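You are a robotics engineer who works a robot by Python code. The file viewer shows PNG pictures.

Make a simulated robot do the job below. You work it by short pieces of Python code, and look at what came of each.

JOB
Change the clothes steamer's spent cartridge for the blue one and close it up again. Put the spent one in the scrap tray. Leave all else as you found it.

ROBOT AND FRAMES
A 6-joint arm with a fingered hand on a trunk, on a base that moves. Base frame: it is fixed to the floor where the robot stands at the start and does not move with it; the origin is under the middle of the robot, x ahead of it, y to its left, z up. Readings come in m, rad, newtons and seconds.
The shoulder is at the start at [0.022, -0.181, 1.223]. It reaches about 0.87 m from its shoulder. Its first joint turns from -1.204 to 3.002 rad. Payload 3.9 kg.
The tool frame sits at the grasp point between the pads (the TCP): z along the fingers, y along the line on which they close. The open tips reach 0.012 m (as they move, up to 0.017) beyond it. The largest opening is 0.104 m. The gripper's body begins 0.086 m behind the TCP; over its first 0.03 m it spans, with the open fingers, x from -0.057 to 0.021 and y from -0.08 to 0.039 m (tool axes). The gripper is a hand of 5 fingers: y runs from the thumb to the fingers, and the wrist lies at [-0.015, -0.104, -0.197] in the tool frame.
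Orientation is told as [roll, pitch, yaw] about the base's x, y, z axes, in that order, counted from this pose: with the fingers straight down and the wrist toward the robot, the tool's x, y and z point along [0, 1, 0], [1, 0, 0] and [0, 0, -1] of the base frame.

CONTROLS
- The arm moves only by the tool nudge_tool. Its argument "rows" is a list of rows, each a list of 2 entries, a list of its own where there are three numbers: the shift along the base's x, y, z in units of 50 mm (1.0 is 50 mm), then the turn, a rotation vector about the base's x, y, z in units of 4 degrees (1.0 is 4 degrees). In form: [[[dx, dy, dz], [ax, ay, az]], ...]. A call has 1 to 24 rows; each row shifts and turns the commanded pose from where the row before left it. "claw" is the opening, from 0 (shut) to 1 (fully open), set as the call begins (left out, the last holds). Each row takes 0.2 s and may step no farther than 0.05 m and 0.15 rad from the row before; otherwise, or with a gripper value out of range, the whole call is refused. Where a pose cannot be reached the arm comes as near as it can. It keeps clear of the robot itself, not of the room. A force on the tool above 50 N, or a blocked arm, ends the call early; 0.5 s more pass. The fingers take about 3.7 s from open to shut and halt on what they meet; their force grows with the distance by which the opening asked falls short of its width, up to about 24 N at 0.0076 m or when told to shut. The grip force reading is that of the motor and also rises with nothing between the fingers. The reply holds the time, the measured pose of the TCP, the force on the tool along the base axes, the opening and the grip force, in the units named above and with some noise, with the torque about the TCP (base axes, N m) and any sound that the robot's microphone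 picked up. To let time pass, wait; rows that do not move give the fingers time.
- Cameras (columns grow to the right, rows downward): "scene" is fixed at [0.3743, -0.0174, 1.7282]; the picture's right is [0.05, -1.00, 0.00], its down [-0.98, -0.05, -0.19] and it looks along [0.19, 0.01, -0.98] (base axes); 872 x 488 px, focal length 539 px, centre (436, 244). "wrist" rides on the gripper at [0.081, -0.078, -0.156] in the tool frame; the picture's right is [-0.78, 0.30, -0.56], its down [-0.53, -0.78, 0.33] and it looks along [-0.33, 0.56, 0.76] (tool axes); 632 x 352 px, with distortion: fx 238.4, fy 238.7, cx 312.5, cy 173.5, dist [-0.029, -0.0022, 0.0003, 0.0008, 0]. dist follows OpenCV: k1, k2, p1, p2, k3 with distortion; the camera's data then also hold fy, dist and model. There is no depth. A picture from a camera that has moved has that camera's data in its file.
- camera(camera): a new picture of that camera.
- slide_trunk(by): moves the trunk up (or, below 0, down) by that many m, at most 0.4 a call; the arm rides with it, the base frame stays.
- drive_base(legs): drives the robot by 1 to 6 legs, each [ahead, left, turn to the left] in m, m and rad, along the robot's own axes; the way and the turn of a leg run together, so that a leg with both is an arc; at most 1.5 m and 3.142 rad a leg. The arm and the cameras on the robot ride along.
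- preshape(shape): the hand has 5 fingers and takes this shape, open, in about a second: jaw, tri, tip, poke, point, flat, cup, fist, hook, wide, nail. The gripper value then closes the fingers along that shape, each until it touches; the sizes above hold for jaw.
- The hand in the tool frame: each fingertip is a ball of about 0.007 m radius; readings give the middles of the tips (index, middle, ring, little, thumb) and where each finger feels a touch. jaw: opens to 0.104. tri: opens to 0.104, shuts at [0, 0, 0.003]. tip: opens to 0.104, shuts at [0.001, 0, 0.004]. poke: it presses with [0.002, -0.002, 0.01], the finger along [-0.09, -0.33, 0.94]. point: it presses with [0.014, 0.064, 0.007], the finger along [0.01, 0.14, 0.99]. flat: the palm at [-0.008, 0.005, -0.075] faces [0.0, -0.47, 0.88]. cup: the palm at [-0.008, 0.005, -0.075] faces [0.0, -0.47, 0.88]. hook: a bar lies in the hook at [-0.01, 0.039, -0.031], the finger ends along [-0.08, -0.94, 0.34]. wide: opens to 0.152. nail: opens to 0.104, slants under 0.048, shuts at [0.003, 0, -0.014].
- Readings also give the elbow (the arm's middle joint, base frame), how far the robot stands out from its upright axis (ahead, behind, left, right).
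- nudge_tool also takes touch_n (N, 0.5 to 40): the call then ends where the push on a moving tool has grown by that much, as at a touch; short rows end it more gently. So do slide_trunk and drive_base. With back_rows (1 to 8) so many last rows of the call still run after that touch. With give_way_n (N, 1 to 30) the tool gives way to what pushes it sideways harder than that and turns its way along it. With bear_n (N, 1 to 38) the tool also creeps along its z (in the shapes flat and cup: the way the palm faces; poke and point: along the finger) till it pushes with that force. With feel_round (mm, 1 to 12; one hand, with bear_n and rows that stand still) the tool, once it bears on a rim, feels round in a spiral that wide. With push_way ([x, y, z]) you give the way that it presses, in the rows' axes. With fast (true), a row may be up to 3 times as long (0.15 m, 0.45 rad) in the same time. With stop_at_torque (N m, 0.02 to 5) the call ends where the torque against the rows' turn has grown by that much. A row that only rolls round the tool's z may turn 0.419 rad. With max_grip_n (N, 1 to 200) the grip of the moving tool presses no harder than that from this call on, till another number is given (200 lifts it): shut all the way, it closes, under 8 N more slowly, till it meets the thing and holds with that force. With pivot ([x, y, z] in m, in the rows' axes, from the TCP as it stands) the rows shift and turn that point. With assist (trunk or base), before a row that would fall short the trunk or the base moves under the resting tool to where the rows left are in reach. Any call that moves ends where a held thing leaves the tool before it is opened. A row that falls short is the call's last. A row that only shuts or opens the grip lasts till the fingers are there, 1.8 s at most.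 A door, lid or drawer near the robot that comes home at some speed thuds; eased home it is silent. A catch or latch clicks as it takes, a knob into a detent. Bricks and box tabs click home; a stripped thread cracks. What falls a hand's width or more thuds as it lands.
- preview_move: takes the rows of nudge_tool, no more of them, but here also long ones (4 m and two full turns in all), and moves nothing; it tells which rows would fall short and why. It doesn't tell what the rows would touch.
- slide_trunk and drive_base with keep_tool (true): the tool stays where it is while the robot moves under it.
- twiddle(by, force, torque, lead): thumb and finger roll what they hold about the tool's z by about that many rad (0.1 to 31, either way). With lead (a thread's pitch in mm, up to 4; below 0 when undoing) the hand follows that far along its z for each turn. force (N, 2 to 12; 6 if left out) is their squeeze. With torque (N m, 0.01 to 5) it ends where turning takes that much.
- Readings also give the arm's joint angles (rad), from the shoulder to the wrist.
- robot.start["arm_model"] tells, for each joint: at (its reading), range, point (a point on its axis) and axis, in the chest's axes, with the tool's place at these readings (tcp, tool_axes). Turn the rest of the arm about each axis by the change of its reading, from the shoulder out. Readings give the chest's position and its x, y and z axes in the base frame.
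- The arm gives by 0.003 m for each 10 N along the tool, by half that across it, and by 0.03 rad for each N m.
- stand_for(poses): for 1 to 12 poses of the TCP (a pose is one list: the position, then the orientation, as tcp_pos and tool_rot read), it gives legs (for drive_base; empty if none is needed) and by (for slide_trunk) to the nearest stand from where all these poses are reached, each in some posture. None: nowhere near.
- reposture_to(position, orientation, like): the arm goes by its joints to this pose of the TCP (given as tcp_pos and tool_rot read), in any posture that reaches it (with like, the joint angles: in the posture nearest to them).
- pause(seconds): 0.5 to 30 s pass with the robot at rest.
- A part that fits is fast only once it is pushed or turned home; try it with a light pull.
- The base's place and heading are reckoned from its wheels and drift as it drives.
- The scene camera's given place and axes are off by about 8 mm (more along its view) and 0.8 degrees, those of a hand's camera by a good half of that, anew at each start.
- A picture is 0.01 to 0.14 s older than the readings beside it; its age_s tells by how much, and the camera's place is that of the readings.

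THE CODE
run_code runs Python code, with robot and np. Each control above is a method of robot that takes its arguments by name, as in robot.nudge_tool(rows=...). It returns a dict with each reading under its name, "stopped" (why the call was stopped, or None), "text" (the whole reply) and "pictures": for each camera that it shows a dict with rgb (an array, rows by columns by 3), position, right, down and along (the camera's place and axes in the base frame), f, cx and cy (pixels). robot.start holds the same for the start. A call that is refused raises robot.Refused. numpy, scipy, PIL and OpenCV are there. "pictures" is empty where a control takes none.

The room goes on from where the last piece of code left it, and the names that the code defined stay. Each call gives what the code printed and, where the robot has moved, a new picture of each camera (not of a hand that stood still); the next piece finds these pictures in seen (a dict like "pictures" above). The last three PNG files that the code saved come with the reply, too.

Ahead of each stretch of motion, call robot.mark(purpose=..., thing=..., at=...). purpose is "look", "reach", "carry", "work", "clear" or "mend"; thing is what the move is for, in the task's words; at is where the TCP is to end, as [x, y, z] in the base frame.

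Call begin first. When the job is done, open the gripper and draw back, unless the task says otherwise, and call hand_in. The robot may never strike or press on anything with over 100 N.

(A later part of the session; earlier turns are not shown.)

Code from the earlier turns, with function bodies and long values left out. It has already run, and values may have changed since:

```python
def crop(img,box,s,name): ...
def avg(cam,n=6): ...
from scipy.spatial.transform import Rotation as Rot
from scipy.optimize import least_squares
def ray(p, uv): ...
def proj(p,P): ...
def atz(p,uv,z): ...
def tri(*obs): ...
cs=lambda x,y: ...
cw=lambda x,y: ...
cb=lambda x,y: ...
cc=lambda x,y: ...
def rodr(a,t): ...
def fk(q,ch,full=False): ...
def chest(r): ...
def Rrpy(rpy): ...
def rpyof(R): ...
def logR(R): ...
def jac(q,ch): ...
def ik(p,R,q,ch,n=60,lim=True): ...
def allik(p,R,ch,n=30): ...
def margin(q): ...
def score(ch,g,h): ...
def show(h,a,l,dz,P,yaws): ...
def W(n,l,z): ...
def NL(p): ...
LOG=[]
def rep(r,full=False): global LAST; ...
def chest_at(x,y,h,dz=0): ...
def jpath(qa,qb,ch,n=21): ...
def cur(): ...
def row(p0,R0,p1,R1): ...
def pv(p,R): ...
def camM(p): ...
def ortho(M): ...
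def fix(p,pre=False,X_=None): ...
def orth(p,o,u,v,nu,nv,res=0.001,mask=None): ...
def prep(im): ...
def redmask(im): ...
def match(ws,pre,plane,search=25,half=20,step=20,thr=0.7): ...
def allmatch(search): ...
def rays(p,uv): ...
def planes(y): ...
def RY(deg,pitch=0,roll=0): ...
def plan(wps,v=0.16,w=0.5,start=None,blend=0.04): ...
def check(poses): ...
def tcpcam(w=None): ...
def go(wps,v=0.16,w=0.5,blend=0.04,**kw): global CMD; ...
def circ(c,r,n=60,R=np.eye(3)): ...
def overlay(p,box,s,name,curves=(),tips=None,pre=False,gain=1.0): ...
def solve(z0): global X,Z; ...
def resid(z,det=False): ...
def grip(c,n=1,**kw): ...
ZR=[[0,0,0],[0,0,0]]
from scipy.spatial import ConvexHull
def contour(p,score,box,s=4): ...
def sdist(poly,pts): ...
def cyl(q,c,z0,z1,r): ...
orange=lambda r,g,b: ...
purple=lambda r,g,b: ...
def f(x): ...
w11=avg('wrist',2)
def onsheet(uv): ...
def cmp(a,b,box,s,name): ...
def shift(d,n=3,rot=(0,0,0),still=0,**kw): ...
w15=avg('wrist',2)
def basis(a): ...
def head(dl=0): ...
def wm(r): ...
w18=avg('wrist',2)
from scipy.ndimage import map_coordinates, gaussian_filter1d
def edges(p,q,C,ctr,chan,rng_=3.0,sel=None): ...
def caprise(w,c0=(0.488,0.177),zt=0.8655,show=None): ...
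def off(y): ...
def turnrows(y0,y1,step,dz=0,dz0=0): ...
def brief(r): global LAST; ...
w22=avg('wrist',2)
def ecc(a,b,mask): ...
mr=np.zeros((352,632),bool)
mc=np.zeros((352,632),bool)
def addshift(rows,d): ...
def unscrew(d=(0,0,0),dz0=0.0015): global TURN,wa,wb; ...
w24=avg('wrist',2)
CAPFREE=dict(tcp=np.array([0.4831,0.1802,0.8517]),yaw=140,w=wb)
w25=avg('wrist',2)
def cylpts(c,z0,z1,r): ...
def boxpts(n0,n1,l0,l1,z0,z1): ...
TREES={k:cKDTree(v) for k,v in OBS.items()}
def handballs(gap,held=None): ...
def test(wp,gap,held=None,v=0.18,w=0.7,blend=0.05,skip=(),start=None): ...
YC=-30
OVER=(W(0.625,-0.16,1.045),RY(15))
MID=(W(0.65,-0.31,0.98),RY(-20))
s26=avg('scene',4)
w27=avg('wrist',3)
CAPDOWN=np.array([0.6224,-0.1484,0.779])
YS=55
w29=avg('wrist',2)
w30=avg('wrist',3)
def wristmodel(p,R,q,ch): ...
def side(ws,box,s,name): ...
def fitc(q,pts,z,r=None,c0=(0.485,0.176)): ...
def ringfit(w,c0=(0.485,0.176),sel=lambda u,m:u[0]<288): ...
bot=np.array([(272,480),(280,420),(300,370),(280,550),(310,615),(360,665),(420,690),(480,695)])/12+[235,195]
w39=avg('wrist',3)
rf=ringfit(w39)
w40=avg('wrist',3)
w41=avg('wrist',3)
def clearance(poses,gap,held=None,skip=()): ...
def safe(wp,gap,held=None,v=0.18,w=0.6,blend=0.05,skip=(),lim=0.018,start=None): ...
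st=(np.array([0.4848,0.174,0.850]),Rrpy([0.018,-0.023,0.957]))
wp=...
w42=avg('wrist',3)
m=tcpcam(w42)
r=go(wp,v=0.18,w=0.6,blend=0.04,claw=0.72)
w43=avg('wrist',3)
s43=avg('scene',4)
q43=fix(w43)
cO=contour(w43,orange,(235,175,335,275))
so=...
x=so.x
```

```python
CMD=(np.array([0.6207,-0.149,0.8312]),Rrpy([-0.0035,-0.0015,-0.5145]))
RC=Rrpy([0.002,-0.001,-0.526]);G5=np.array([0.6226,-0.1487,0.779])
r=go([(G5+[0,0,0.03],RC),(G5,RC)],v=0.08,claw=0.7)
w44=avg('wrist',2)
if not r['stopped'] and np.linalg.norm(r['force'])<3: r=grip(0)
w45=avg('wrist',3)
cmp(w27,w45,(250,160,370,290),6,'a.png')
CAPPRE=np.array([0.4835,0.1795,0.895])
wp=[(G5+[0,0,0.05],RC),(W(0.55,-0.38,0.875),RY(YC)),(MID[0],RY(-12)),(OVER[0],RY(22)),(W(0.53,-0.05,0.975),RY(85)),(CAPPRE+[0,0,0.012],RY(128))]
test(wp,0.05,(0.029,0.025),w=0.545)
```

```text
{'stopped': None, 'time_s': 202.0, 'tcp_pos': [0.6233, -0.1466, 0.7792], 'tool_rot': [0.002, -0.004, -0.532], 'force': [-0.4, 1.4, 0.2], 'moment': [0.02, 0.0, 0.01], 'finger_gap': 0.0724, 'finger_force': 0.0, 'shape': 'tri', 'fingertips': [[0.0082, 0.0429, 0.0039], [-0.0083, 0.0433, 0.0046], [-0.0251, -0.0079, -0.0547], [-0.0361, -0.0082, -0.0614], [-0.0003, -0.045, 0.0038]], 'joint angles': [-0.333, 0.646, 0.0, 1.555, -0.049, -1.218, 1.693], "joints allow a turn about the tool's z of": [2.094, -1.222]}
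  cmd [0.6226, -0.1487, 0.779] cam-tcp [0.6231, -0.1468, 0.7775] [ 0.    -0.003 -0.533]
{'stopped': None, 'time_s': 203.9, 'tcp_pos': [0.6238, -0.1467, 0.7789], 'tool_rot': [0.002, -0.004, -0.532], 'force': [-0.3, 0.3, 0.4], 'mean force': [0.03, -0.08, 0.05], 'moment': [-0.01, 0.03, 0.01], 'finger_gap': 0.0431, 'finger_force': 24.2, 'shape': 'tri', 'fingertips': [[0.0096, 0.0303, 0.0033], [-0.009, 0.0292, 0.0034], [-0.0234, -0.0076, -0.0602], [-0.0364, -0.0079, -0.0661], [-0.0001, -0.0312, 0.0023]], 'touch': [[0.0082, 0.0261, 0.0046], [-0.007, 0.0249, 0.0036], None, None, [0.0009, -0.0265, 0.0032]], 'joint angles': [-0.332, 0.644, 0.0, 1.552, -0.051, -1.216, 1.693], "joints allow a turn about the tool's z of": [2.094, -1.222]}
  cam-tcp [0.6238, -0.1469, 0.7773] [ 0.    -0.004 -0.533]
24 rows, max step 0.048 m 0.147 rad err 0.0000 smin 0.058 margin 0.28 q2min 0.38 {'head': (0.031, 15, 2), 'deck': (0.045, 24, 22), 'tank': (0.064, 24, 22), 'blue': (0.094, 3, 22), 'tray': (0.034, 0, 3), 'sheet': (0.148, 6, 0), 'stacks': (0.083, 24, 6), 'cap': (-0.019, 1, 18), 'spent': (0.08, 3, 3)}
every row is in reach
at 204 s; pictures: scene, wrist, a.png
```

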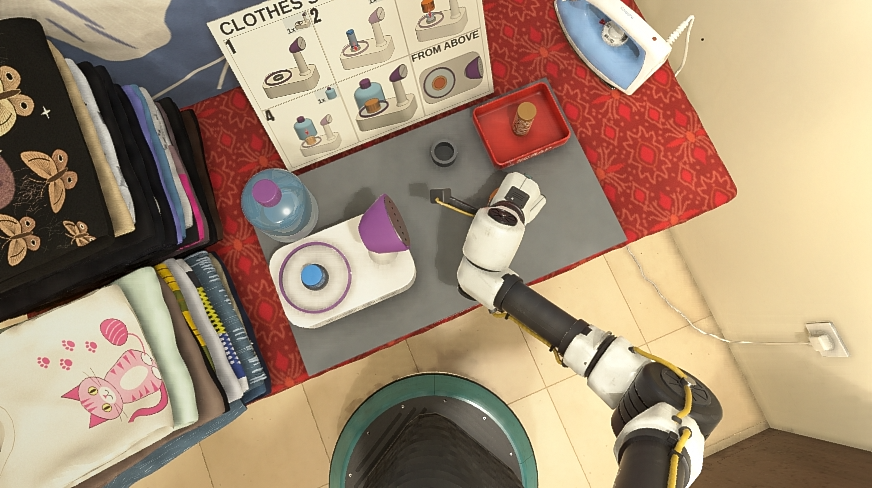

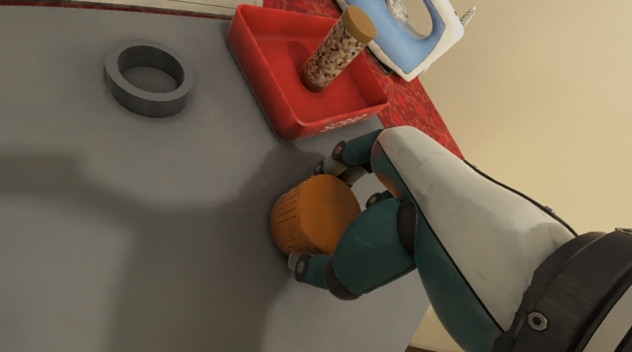

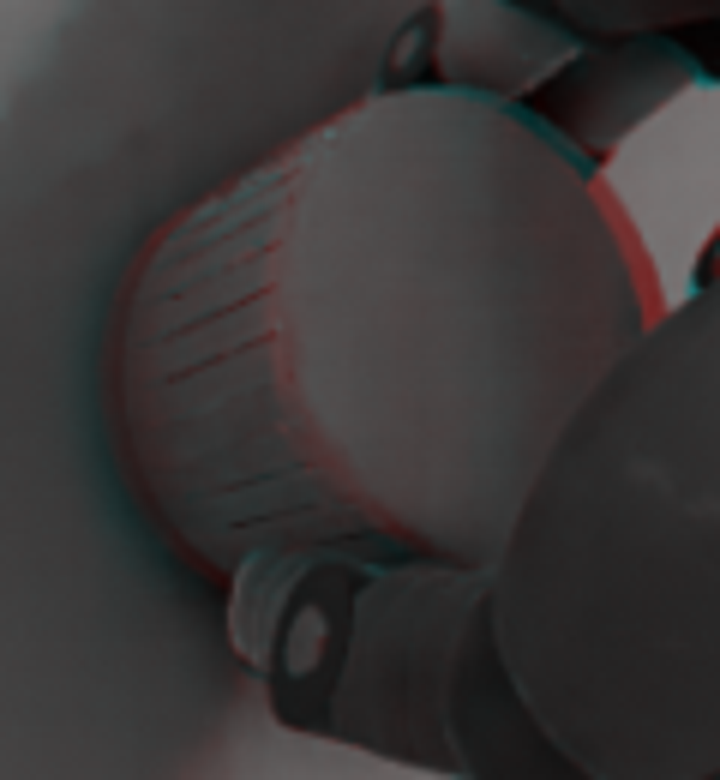

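```python
del TREES['cap']
robot.mark(purpose='carry',thing='orange cap, onto the neck over the blue cartridge',at=[0.483,0.179,0.849])
CMD=(np.array([0.6234,-0.147,0.7785]),Rrpy([0.001,-0.0035,-0.532]))
CAPPRE=np.array([0.4835,0.1775,0.895])
wp=[(CMD[0]+[0,0,0.05],RC),(W(0.55,-0.38,0.875),RY(YC)),(MID[0],RY(-12)),(OVER[0],RY(22)),(W(0.53,-0.05,0.975),RY(85)),(CAPPRE,RY(128))]
safe(wp,0.05,(0.029,0.025),w=0.545)
r=go(wp,v=0.18,w=0.545,blend=0.05)
w46=avg('wrist',3);s46=avg('scene',2)
def capintool(w):
    q=fix(w);t,R=tcpcam(w);c=contour(w,orange,(255,165,365,270))
    c=c[((c[:,0]<289)|(c[:,1]<208))]
    def hull(x): 
        Rc=R@Rot.from_rotvec([x[3],x[4],0]).as_matrix();o=t+R@x[:3]
        return proj(q,np.vstack([circ(o+Rc[:,2]*z,0.0283,90,Rc) for z in(-0.0205,0.0205)]))
    so=least_squares(lambda x:np.r_[sdist(hull(x),c),x[3:]/0.02],np.zeros(5),loss='soft_l1',f_scale=0.5,x_scale=0.001)
    return (so.x*1000).round(1),np.median(np.abs(so.fun)).round(2)
for n,w in dict(free=CAPFREE['w'],w25=w25,w27=w27,w45=w45,w46=w46).items(): print(n,capintool(w))
for w in(CAPFREE['w'],w25,w46):
    t,R=tcpcam(w);x=ringfit(w,(0.484,0.178),lambda u,m:u[0]<283);print(x*1000,(x-t)*1000,rpyof(R))
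side([w25,w46],(200,160,370,315),4.4,'a.png')
```

```text
24 rows, max step 0.048 m 0.147 rad err 0.0000 smin 0.058 margin 0.30 q2min 0.38 {'head': (0.031, 15, 2), 'deck': (0.033, 24, 22), 'tank': (0.062, 24, 22), 'blue': (0.094, 3, 22), 'tray': (0.033, 0, 3), 'sheet': (0.148, 6, 0), 'stacks': (0.085, 24, 6), 'spent': (0.08, 3, 3)}
every row is in reach
{'stopped': None, 'time_s': 210.0, 'tcp_pos': [0.4838, 0.1752, 0.8939], 'tool_rot': [0.007, 0.0, 2.24], 'force': [-0.3, 0.0, -0.2], 'moment': [0.02, 0.0, -0.01], 'finger_gap': 0.042, 'finger_force': 24.8, 'shape': 'tri', 'fingertips': [[0.0083, 0.0295, 0.0033], [-0.009, 0.0292, 0.0034], [-0.0244, -0.0048, -0.0657], [-0.0371, -0.0052, -0.0701], [-0.0001, -0.0312, 0.0023]], 'touch': [[0.0064, 0.026, 0.0041], [-0.0069, 0.025, 0.0024], None, None, [0.001, -0.026, 0.0033]], 'joint angles': [0.276, 0.382, 0.0, 1.696, 1.016, -1.712, -1.1], "joints allow a turn about the tool's z of": [1.396, -0.349]}
  cmd [0.4835, 0.1775, 0.895] cam-tcp [0.4834, 0.1745, 0.8946] [0.004 0.002 2.242]
free (array([ 2.6, -2.7, -7.7, 58.7,  3.3]), np.float64(0.55))
w25 (array([   6.9,   -2.3,   -7.8,  125.5, -190.6]), np.float64(2.51))
w27 (array([  6.2,  -5.7, -15.3,   6.3,  27.2]), np.float64(0.71))
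w45 (array([  3. ,  -2.5, -12.3,  73.7,  24.4]), np.float64(0.68))
w46 (array([   4. ,   -0.4,   -8.5,   27.8, -213.3]), np.float64(2.37))
[483.48  180.311 832.074] [ -0.058   0.515 -17.   ] [-0.004 -0.006  2.435]
[485.643 178.987 831.661] [  0.283  -0.089 -61.723] [-0.002 -0.003  2.228]
[484.457 177.659 833.849] [  1.027   3.134 -60.746] [0.004 0.002 2.242]
at 210 s; pictures: scene, wrist, a.png
```

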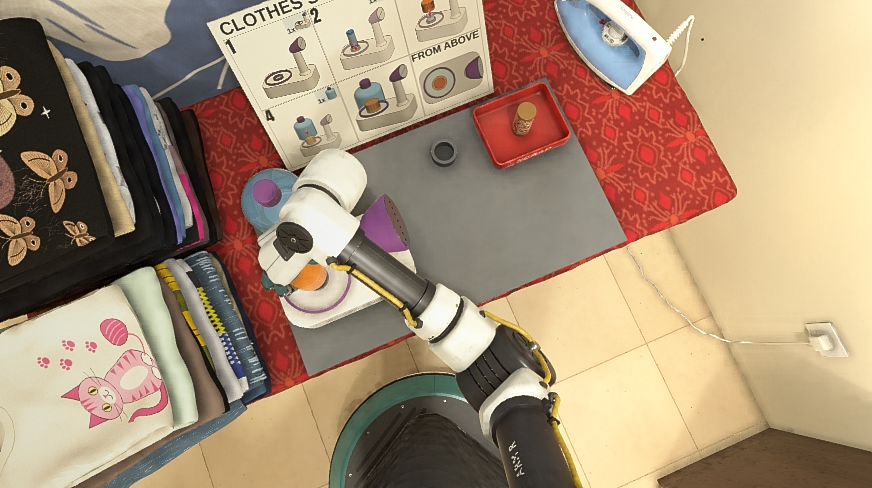

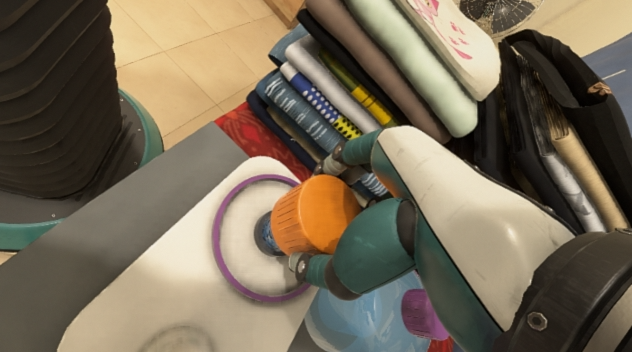

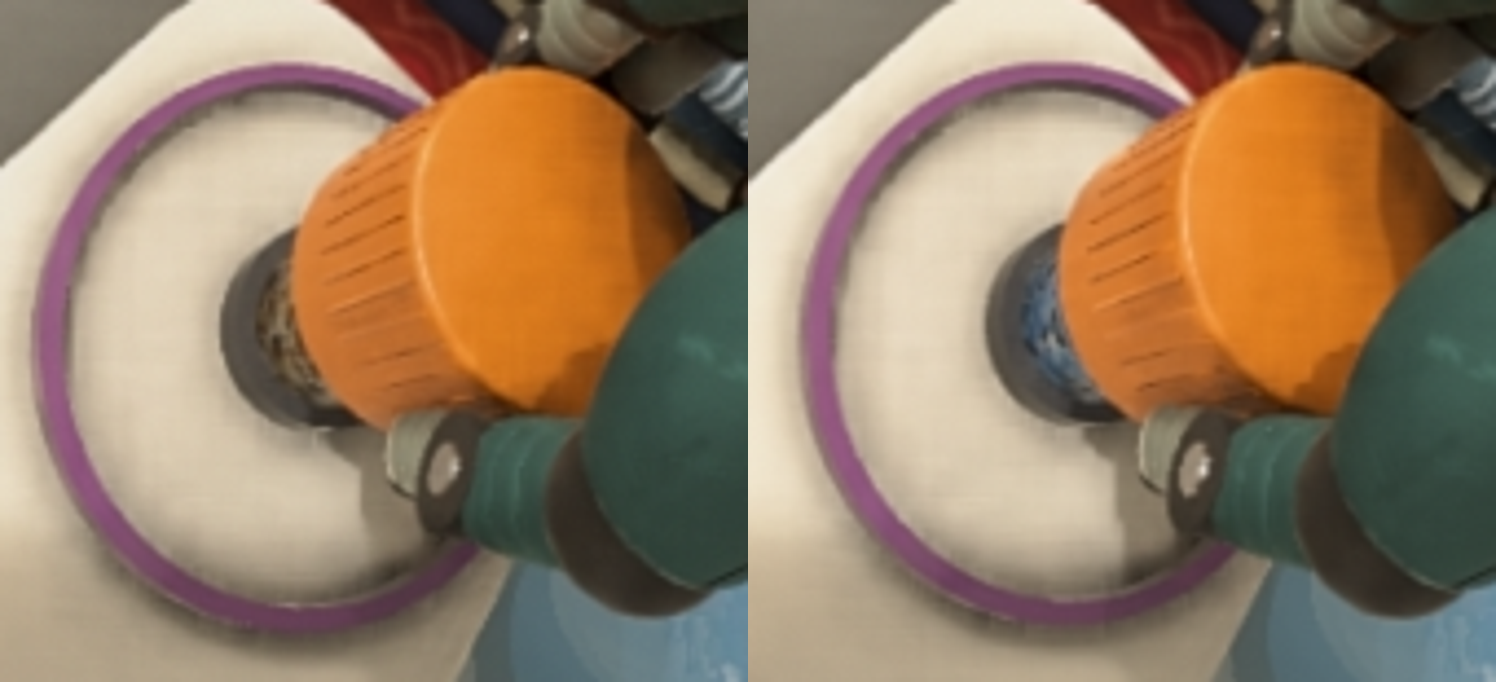

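```python
CMD=(np.array([0.4836,0.1749,0.8943]),Rrpy([0.005,0.001,2.241]))
R140=Rrpy([0.001,-0.004,np.radians(140)])
P1=np.array([0.4828,0.1768,0.857])
r=go([(P1+[0,0,0.018],R140),(P1,R140)],v=0.025,w=0.3,touch_n=3)
w47=avg('wrist',3);t,R=tcpcam(w47);x=ringfit(w47,(0.484,0.178),lambda u,m:u[0]<300);print(x*1000,R.T@(x-t)*1000)
side([CAPFREE['w'],w47],(215,145,365,315),5,'a.png')
for n,w in dict(free=CAPFREE['w'],w47=w47).items():
    a,b=ecc(CAPFREE['w'],w,mr),ecc(CAPFREE['w'],w,mc);print(n,a,b,b-a)
```

```text
{'stopped': None, 'time_s': 212.5, 'tcp_pos': [0.482, 0.179, 0.8566], 'tool_rot': [0.0, -0.004, 2.434], 'force': [0.6, 1.5, -0.3], 'moment': [0.06, -0.02, 0.0], 'finger_gap': 0.042, 'finger_force': 24.6, 'shape': 'tri', 'fingertips': [[0.0083, 0.0295, 0.0033], [-0.009, 0.0292, 0.0034], [-0.0244, -0.0048, -0.0657], [-0.0371, -0.0052, -0.0701], [-0.0001, -0.0312, 0.0023]], 'touch': [[0.0063, 0.0262, 0.0046], [-0.0067, 0.0246, 0.0026], None, None, [0.0012, -0.0265, 0.003]], 'joint angles': [0.333, 0.321, 0.0, 1.51, 0.979, -1.763, -1.375], "joints allow a turn about the tool's z of": [1.571, -0.349]}
  cmd [0.4828, 0.1768, 0.857] cam-tcp [0.4827, 0.1777, 0.8574] [-0.005 -0.006  2.433]
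[484.471 178.909 832.493] [-1.977 -0.691 24.932]
free [ 0. -0.] [0. 0.] [-0.  0.]
w47 [-0.074  3.1  ] [ 2.876 -0.925] [ 2.95  -4.025]
at 212 s; pictures: scene, wrist, a.png
```

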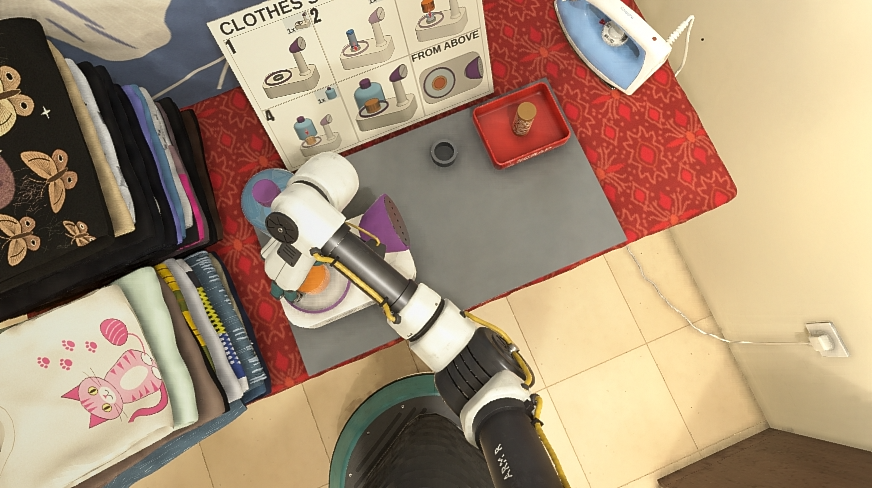

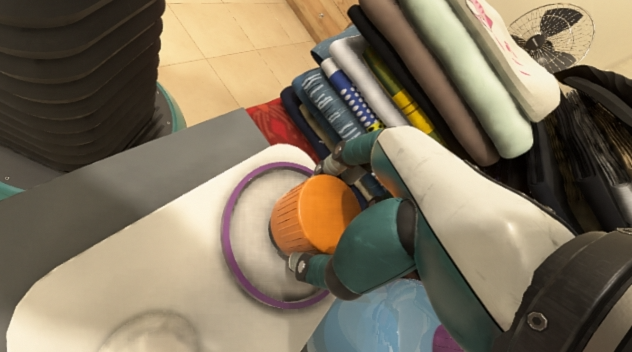

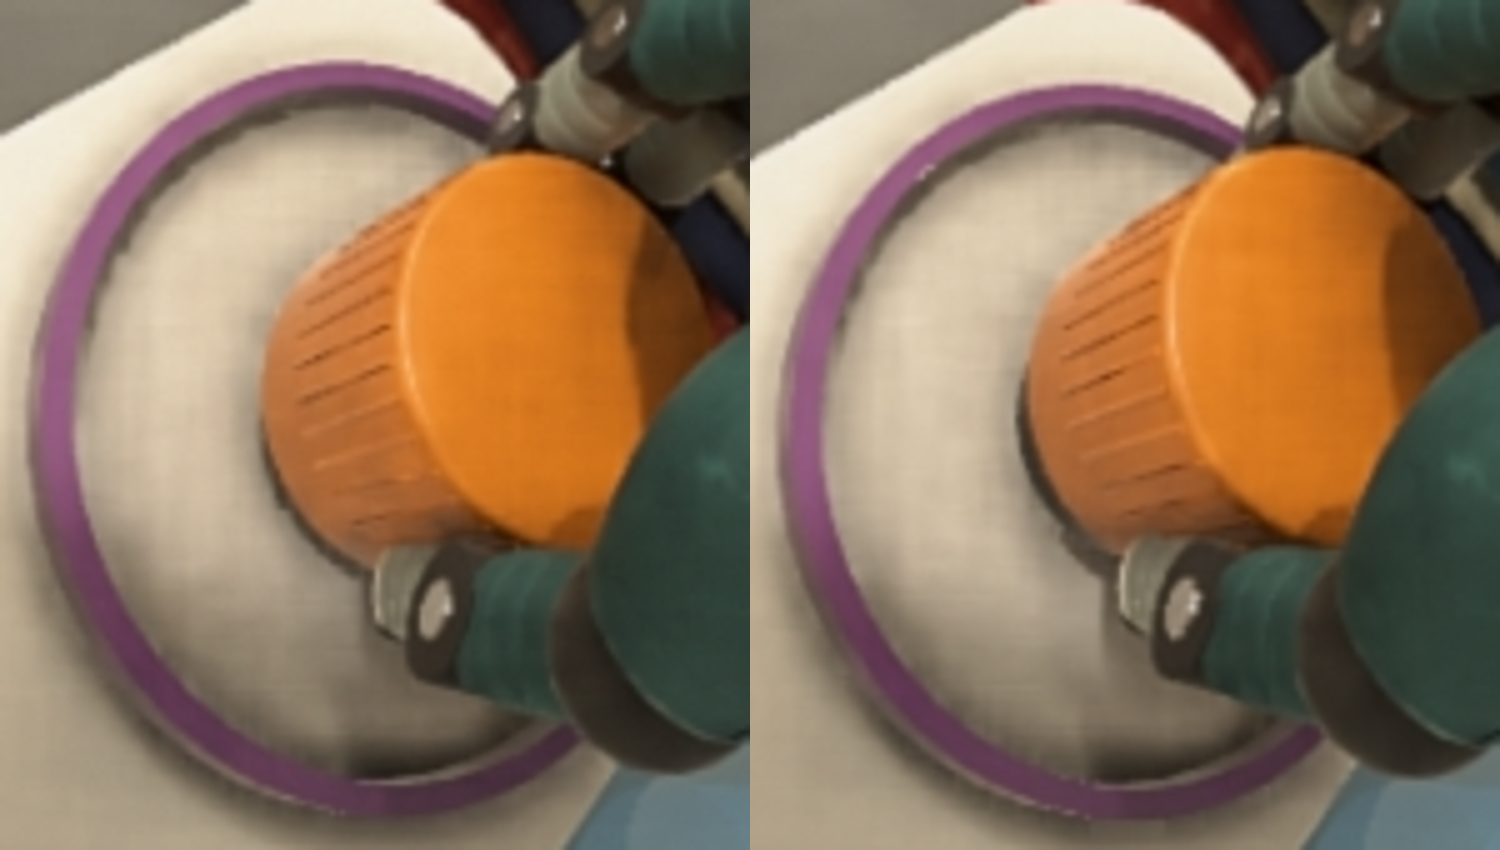

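```python
rows=[[[0.0005/0.05,-0.0004/0.05,-0.001/0.05],[0,0,0]]]+[[[0,0,-0.0013/0.05],[0,0,0]]]*8+[ZR]*2
r=brief(robot.nudge_tool(rows=rows,touch_n=7))
def state(n=2):
    w=avg('wrist',n);t,R=tcpcam(w);x=ringfit(w,(0.485,0.177),lambda u,m:u[0]<300)
    a,b=ecc(w15,w,mr),ecc(w15,w,mc)
    print('ring',(x*1000).round(1),'in tool',(R.T@(x-t)*1000).round(1),'cap-ring px',(b-a).round(2));return w
w48=state()
side([CAPFREE['w'],w48],(215,145,365,315),5,'a.png')
```

```text
{'stopped': "stopped in row 11: the force on the tool changed by as much as was asked; the commanded pose now lies on the row's line, as far along as the tool got", 'time_s': 215.1, 'tcp_pos': [0.4837, 0.178, 0.8496], 'tool_rot': [-0.002, -0.004, 2.434], 'force': [-0.7, -0.3, 1.9], 'mean force': [-2.29, -0.32, 8.19], 'moment': [-0.06, 0.0, -0.06], 'finger_gap': 0.0418, 'finger_force': 24.1}
ring [483.2 179.5 831.9] in tool [-1.2 -0.4 17.1] cap-ring px [ 5.05 -4.18]
at 215 s; pictures: scene, wrist, a.png
```

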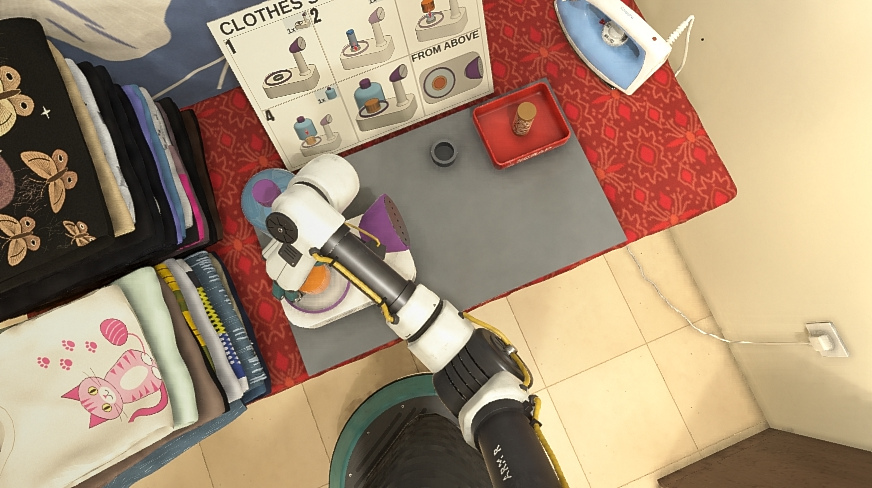

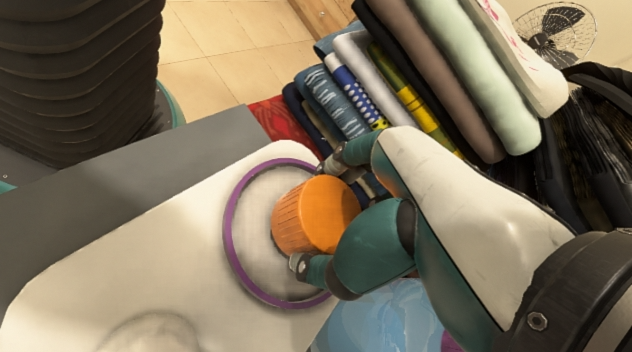

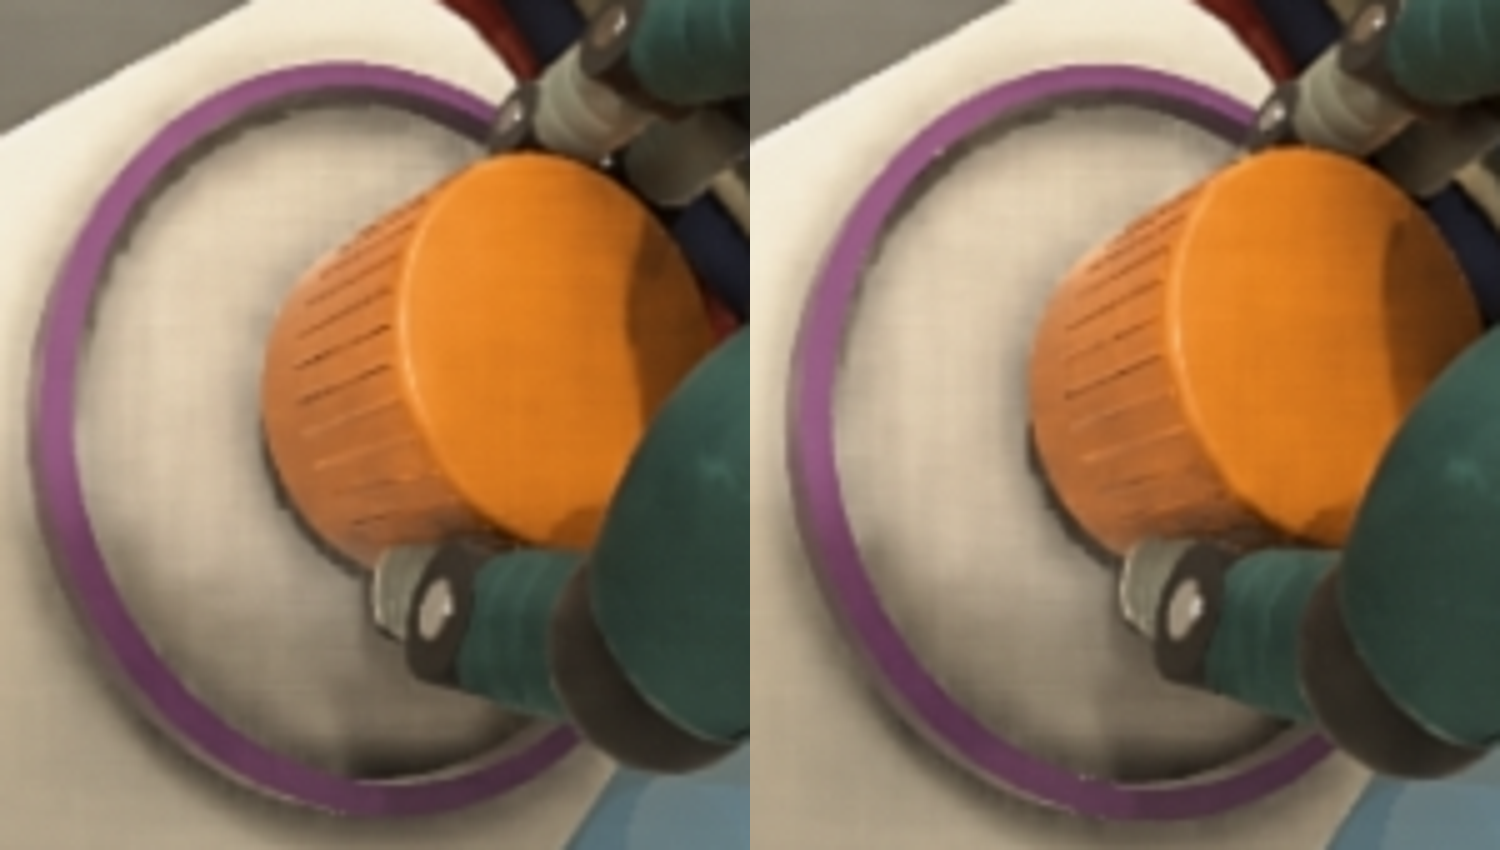

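```python
def capfit(w,x0=(0,0,0),dbg=None):
    q=fix(w);t,R=tcpcam(w);L=np.log(w['rgb'].astype(float)+8);oc=L[...,0]-L[...,2];x=np.array(x0,float)
    def hull(x): o=t+R@x[:3];return proj(q,np.vstack([circ(o+[0,0,z],0.0275,120) for z in(-0.0205,0.0195)]))
    for rg in(5,3,2.5):
        h=hull(x);h=h[ConvexHull(h).vertices];h=np.vstack([h,h[:1]]);s=np.r_[0,np.cumsum(np.linalg.norm(np.diff(h,axis=0),axis=1))];ss=np.arange(0,s[-1],1.0)
        uv=np.c_[np.interp(ss,s,h[:,0]),np.interp(ss,s,h[:,1])];tt=np.gradient(uv,axis=0);n=np.c_[tt[:,1],-tt[:,0]];n/=np.linalg.norm(n,axis=1,keepdims=True);n*=np.sign(((uv-uv.mean(0))*n).sum(1))[:,None]
        E=[];k_=np.arange(-rg,rg+.01,.1)
        for u,m in zip(uv,n):
            if not(u[0]<288 or u[1]<206):continue
            P=u+k_[:,None]*m;ch_=(w['rgb'][...,0].astype(float)-w['rgb'][...,2]);g=gaussian_filter1d(map_coordinates(ch_,[P[:,1]-.5,P[:,0]-.5],order=1),6,order=1);k=g.argmin()
            if 0<k<len(k_)-1:E.append(P[k])
        E=np.array(E);so=least_squares(lambda x:sdist(hull(x),E),x,loss='soft_l1',f_scale=0.3,x_scale=0.001);x=so.x
    rr=ringfit(w,(0.485,0.177),lambda u,m:u[0]<305 or (u[1]>295 and u[0]<322));d=t+R@x-rr
    print('cap in tool',(x*1000).round(1),'cap-ring (base) mm',(d*1000).round(2),'res %.2f'%np.median(np.abs(so.fun)))
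    return d
for n,w in dict(w11=w11,w15=w15,w18=w18,w22=w22,w24=w24,wa644=wa,free=CAPFREE['w'],w47=w47,w48=w48).items(): print(n,end=' ');capfit(w)
```

```text
w11 cap in tool [ 1.2 -2.6 -2.3] cap-ring (base) mm [-3.61 -7.98 12.99] res 0.19
w15 cap in tool [ 2.1 -3.  -1.5] cap-ring (base) mm [-2.83  0.2  15.83] res 0.11
w18 cap in tool [ 2.3 -2.6 -2.1] cap-ring (base) mm [-0.31 -2.99 16.63] res 0.15
w22 cap in tool [ 2.5 -1.5 -7.2] cap-ring (base) mm [-0.18 -3.27 17.44] res 0.12
w24 cap in tool [ 3.8 -3.6 -2.9] cap-ring (base) mm [-0.19 -3.34 20.39] res 0.17
wa644 cap in tool [ 2.2 -1.8 -4.6] cap-ring (base) mm [-3.1   0.28 21.34] res 0.10
free cap in tool [ 2.7 -2.  -5.4] cap-ring (base) mm [-0.32 -3.14 24.34] res 0.10
w47 cap in tool [ 1.5 -0.9 -7.4] cap-ring (base) mm [-1.97 -2.94 32.97] res 0.19
w48 cap in tool [ 1.4 -1.1 -7.8] cap-ring (base) mm [-1.05 -2.42 25.53] res 0.18
at 215 s; pictures: none, as the robot has not moved
```

```python
rows=[[[0.0004/0.05,-0.0004/0.05,0.001/0.05],[0,0,0]],[[0.0005/0.05,-0.0005/0.05,0],[0,0,0]]]+[[[0,0,-0.0011/0.05],[0,0,0]]]*3+[ZR]*2
r=brief(robot.nudge_tool(rows=rows))
w49=avg('wrist',3);capfit(w49)
```

```text
{'stopped': None, 'time_s': 216.8, 'tcp_pos': [0.4841, 0.1784, 0.8457], 'tool_rot': [-0.004, -0.007, 2.432], 'force': [-0.1, 1.6, -0.1], 'mean force': [-0.32, 0.45, -0.09], 'moment': [0.05, 0.1, 0.01], 'finger_gap': 0.0413, 'finger_force': 23.7}
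cap in tool [ 2.6 -1.4 -8.2] cap-ring (base) mm [-0.14 -3.73 22.48] res 0.20
at 217 s; pictures: scene, wrist
```

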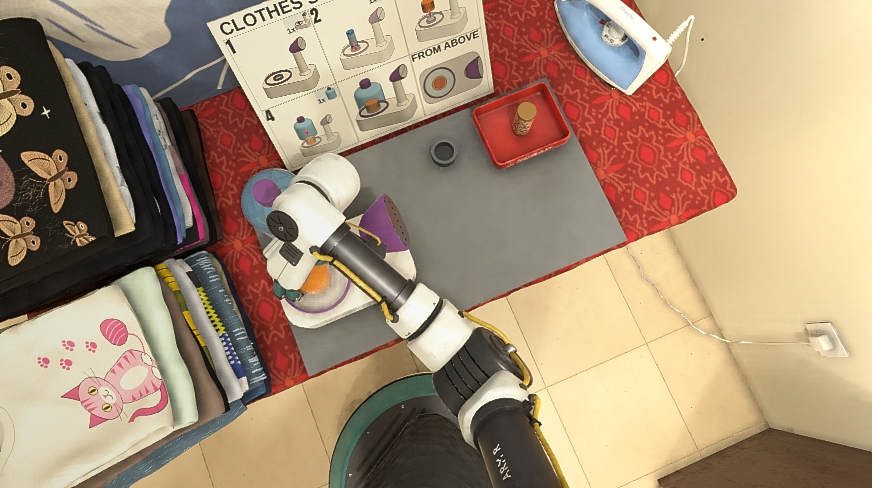

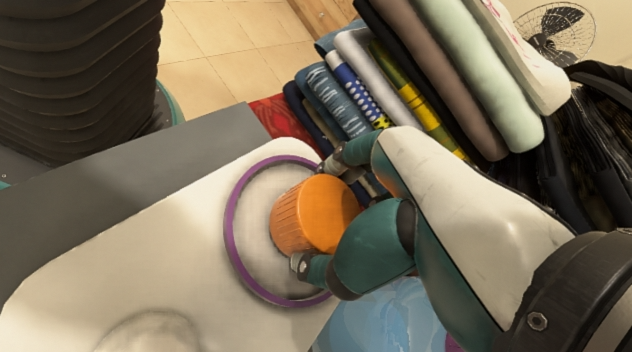

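```python
robot.mark(purpose='work',thing='orange cap: screw it shut',at=[0.485,0.175,0.843])
rows=[[[0,0,-0.0012/0.05],[0,0,0]]]*2+turnrows(140,48,6,dz=-0.0008)+[ZR]*2
r=brief(robot.nudge_tool(rows=rows,stop_at_torque=0.3))
w50=avg('wrist',3);capfit(w50);TURNIN=92
side([w49,w50],(215,145,365,315),4,'a.png')
```

```text
{'stopped': None, 'time_s': 221.1, 'tcp_pos': [0.4859, 0.1741, 0.8461], 'tool_rot': [-0.002, -0.007, 0.831], 'force': [-0.7, 1.4, 2.4], 'mean force': [-0.6, 1.11, 2.86], 'moment': [0.03, -0.03, 0.05], 'finger_gap': 0.0417, 'finger_force': 23.7}
cap in tool [ 3.4 -1.2 -7.5] cap-ring (base) mm [-3.22  0.24 20.89] res 0.19
at 221 s; pictures: scene, wrist, a.png
```

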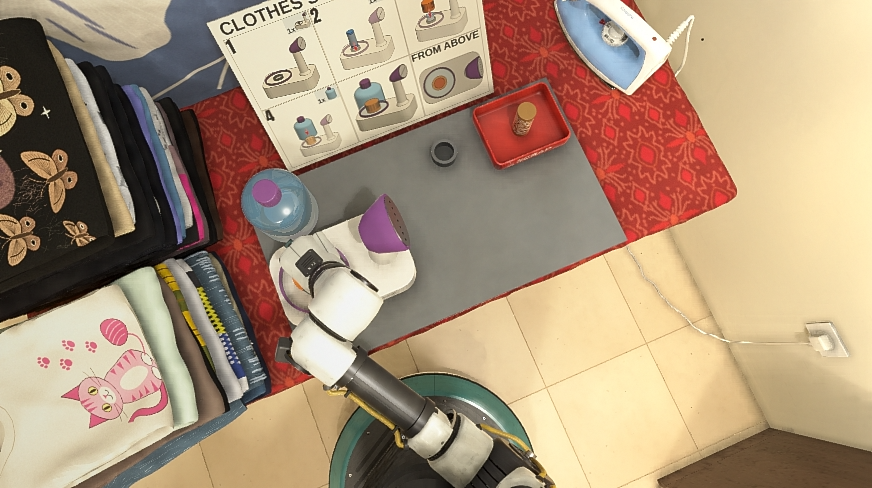

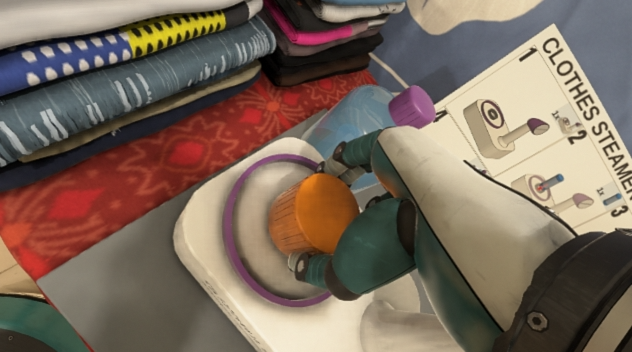

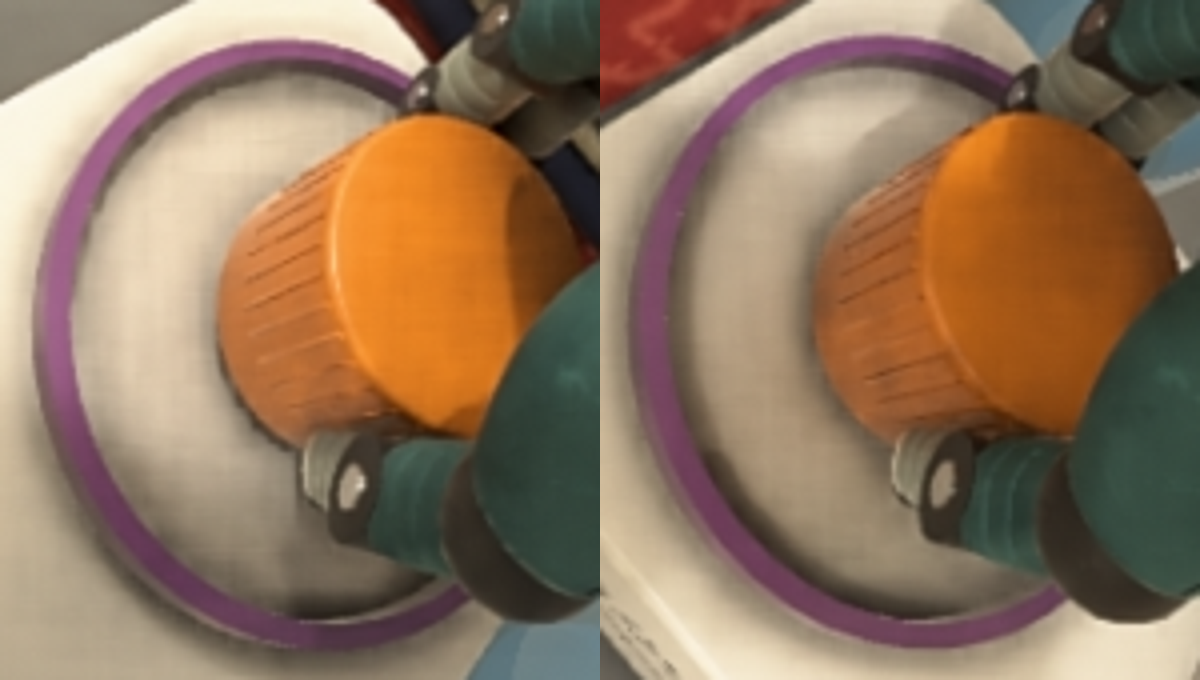

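```python
def screw(torque=0.3,step=7):
    global TURNIN,wa,wb
    r=robot.nudge_tool(rows=[ZR],claw=0.66);LOG.append({k:v for k,v in r.items() if k!='pictures'})
    w=avg('wrist',2);t,R=tcpcam(w);x=ringfit(w,(0.485,0.177),lambda u,m:u[0]<305 or (u[1]>295 and u[0]<322))
    d=0.6*((x-t)-R@np.array([-0.0003,0.0003,0]));d[2]=np.clip(0.847-(t[2]+r['tcp_pos'][2])/2+0.001,0,0.004)
    assert np.abs(d).max()<0.0045 and r['finger_gap']>0.064
    r=brief(robot.nudge_tool(rows=addshift(turnrows(48,140,8),d)))
    assert not r['stopped'] and np.linalg.norm(r['force'])<3
    brief(robot.nudge_tool(rows=[ZR],claw=0))
    wa=avg('wrist',2);capfit(wa)
    r=brief(robot.nudge_tool(rows=turnrows(140,48,step,dz=-0.0008,dz0=-0.0007)+[ZR]*1,stop_at_torque=torque))
    wb=avg('wrist',2);capfit(wb);TURNIN+=np.degrees(rpyof(tcpcam(wa)[1])[2]-r['tool_rot'][2]);print('turned in',TURNIN)
    return r
for i in range(3):
    r=screw()
    if r['stopped'] or np.linalg.norm(r['force'])>9:break
side([wa,wb],(215,145,365,315),4,'a.png')
```

```text
{'stopped': None, 'time_s': 225.4, 'tcp_pos': [0.4827, 0.179, 0.8472], 'tool_rot': [-0.005, -0.01, 2.433], 'force': [0.8, -0.2, -0.2], 'moment': [-0.02, 0.03, 0.0], 'finger_gap': 0.0686, 'finger_force': 0.0}
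{'stopped': None, 'time_s': 227.1, 'tcp_pos': [0.4831, 0.1789, 0.8474], 'tool_rot': [-0.007, -0.008, 2.43], 'force': [0.9, 1.1, -0.3], 'mean force': [0.13, 0.08, 0.1], 'moment': [-0.02, -0.07, -0.06], 'finger_gap': 0.0413, 'finger_force': 24.1}
cap in tool [ 2.4 -2.3 -6.5] cap-ring (base) mm [-0.31 -3.5  21.7 ] res 0.19
{'stopped': None, 'time_s': 230.7, 'tcp_pos': [0.4854, 0.1751, 0.8463], 'tool_rot': [-0.008, -0.005, 0.824], 'force': [0.3, -1.5, 3.5], 'moment': [0.0, 0.02, 0.03], 'finger_gap': 0.0402, 'finger_force': 23.5}
cap in tool [ 3.  -2.1 -5.9] cap-ring (base) mm [-3.34  0.32 20.37] res 0.19
turned in 183.95015939532283
{'stopped': None, 'time_s': 235.1, 'tcp_pos': [0.4843, 0.178, 0.8501], 'tool_rot': [-0.002, -0.005, 2.435], 'force': [-1.0, 0.4, -0.6], 'moment': [-0.02, 0.02, 0.01], 'finger_gap': 0.0707, 'finger_force': 0.0}
{'stopped': None, 'time_s': 237.0, 'tcp_pos': [0.4847, 0.1781, 0.8498], 'tool_rot': [-0.001, -0.006, 2.433], 'force': [1.1, 1.6, -0.1], 'mean force': [0.0, 0.46, 0.11], 'moment': [0.02, -0.02, -0.02], 'finger_gap': 0.0423, 'finger_force': 24.4}
cap in tool [ 2.7 -1.9 -3.3] cap-ring (base) mm [-0.15 -3.4  20.92] res 0.11
{'stopped': None, 'time_s': 240.5, 'tcp_pos': [0.4855, 0.1749, 0.8492], 'tool_rot': [-0.004, -0.006, 0.832], 'force': [0.0, -1.8, 0.6], 'moment': [-0.06, 0.03, 0.05], 'finger_gap': 0.0412, 'finger_force': 24.4}
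cap in tool [ 3.1 -1.9 -2.8] cap-ring (base) mm [-3.36  0.13 19.76] res 0.10
turned in 275.60988990832055
{'stopped': None, 'time_s': 244.9, 'tcp_pos': [0.4842, 0.1793, 0.8477], 'tool_rot': [-0.007, -0.005, 2.433], 'force': [0.0, 0.2, 0.0], 'moment': [0.04, -0.03, 0.01], 'finger_gap': 0.0701, 'finger_force': 0.2}
{'stopped': None, 'time_s': 246.8, 'tcp_pos': [0.4838, 0.1796, 0.8481], 'tool_rot': [-0.006, -0.004, 2.431], 'force': [-0.2, 0.4, -0.8], 'mean force': [0.19, 0.44, 0.24], 'moment': [-0.06, -0.04, -0.05], 'finger_gap': 0.0419, 'finger_force': 24.1}
cap in tool [ 2.5 -2.6 -4.7] cap-ring (base) mm [-0.26 -3.37 20.06] res 0.11
{'stopped': None, 'time_s': 250.2, 'tcp_pos': [0.4856, 0.1763, 0.8466], 'tool_rot': [-0.004, -0.003, 0.829], 'force': [0.0, -0.8, 3.1], 'moment': [0.01, 0.01, 0.08], 'finger_gap': 0.0412, 'finger_force': 23.9}
cap in tool [ 2.7 -2.3 -4.3] cap-ring (base) mm [-3.06  0.18 19.02] res 0.10
turned in 367.4358427298521
at 250 s; pictures: scene, wrist, a.png
```

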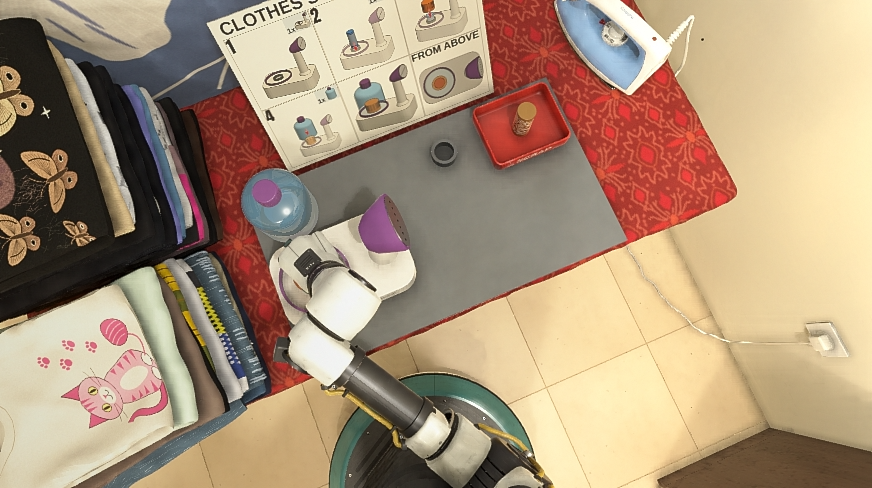

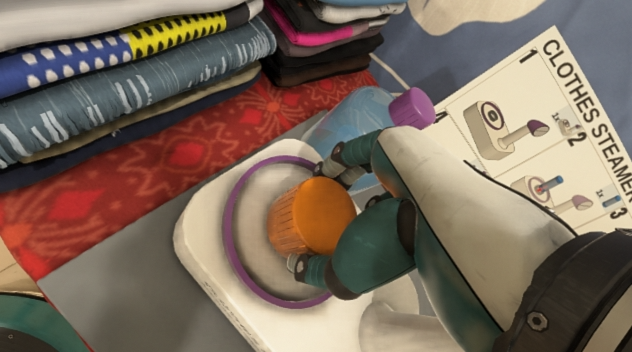

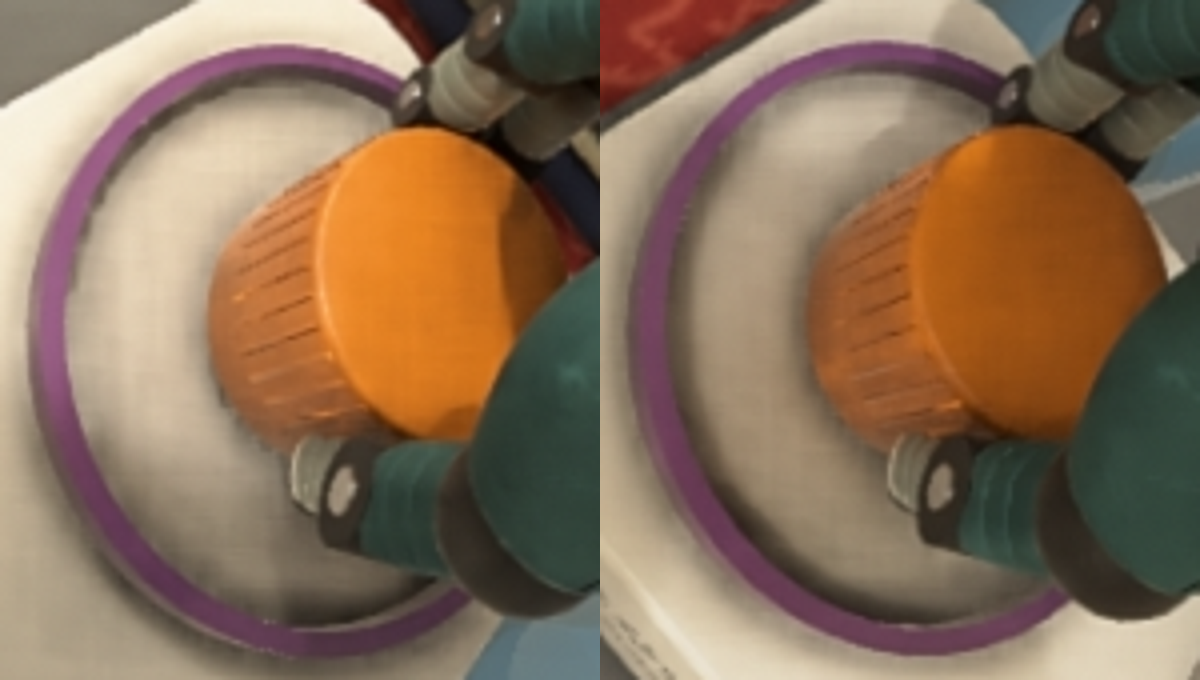

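```python
for i in range(3):
    r=screw()
    if r['stopped'] or np.linalg.norm(r['force'])>9:break
s51=avg('scene',2)
side([w15,wb],(215,145,365,315),4,'a.png')
```

```text
{'stopped': None, 'time_s': 254.6, 'tcp_pos': [0.4833, 0.1797, 0.8481], 'tool_rot': [-0.005, -0.008, 2.436], 'force': [0.6, 0.6, -0.3], 'moment': [0.02, 0.04, 0.0], 'finger_gap': 0.0696, 'finger_force': 0.1}
{'stopped': None, 'time_s': 256.3, 'tcp_pos': [0.4843, 0.1798, 0.8481], 'tool_rot': [-0.005, -0.006, 2.435], 'force': [0.6, 0.7, 0.7], 'mean force': [0.12, 0.38, -0.11], 'moment': [-0.01, -0.01, -0.03], 'finger_gap': 0.0421, 'finger_force': 23.7}
cap in tool [ 3.  -2.1 -2.8] cap-ring (base) mm [-0.27 -3.08 19.13] res 0.19
{'stopped': None, 'time_s': 259.7, 'tcp_pos': [0.4852, 0.175, 0.848], 'tool_rot': [-0.003, -0.008, 0.828], 'force': [0.8, -0.8, 3.3], 'moment': [-0.05, 0.03, 0.07], 'finger_gap': 0.0401, 'finger_force': 23.9}
cap in tool [ 3.3 -2.4 -2.6] cap-ring (base) mm [-3.07  0.09 18.42] res 0.10
turned in 459.6017439708435
{'stopped': None, 'time_s': 264.1, 'tcp_pos': [0.4836, 0.179, 0.8476], 'tool_rot': [-0.005, -0.01, 2.438], 'force': [0.0, 0.7, 0.4], 'moment': [-0.01, -0.01, -0.03], 'finger_gap': 0.0712, 'finger_force': 0.2}
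{'stopped': None, 'time_s': 266.0, 'tcp_pos': [0.4835, 0.1795, 0.848], 'tool_rot': [-0.005, -0.011, 2.436], 'force': [-1.7, 2.7, -0.3], 'mean force': [-0.71, 0.63, 0.03], 'moment': [0.02, -0.02, -0.04], 'finger_gap': 0.0426, 'finger_force': 24.6}
cap in tool [ 2.  -2.2 -2.2] cap-ring (base) mm [-0.31 -3.1  18.32] res 0.13
{'stopped': None, 'time_s': 269.4, 'tcp_pos': [0.4846, 0.1751, 0.8473], 'tool_rot': [-0.002, -0.009, 0.829], 'force': [0.7, 1.4, 1.0], 'moment': [0.09, -0.05, 0.02], 'finger_gap': 0.0409, 'finger_force': 23.9}
cap in tool [ 2.2 -2.2 -1.9] cap-ring (base) mm [-3.18  0.1  17.26] res 0.12
turned in 551.674748827588
{'stopped': None, 'time_s': 273.8, 'tcp_pos': [0.4831, 0.1801, 0.8485], 'tool_rot': [-0.008, -0.009, 2.436], 'force': [1.0, -0.4, 0.1], 'moment': [0.0, 0.0, 0.02], 'finger_gap': 0.0696, 'finger_force': 0.1}
{'stopped': None, 'time_s': 275.5, 'tcp_pos': [0.4836, 0.1799, 0.8487], 'tool_rot': [-0.008, -0.007, 2.434], 'force': [-0.4, 0.1, 0.4], 'mean force': [-0.28, 0.11, 0.03], 'moment': [-0.04, -0.05, 0.01], 'finger_gap': 0.0427, 'finger_force': 24.0}
cap in tool [ 2.2 -2.6 -1.7] cap-ring (base) mm [-0.27 -3.1  17.31] res 0.12
{'stopped': None, 'time_s': 278.9, 'tcp_pos': [0.4855, 0.1753, 0.8468], 'tool_rot': [-0.005, -0.006, 0.829], 'force': [0.4, 1.5, 1.0], 'moment': [-0.05, 0.04, 0.05], 'finger_gap': 0.0416, 'finger_force': 23.8}
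cap in tool [ 2.2 -2.4 -1.3] cap-ring (base) mm [-2.98  0.23 16.57] res 0.19
turned in 643.7194130008048
at 279 s; pictures: scene, wrist, a.png
```

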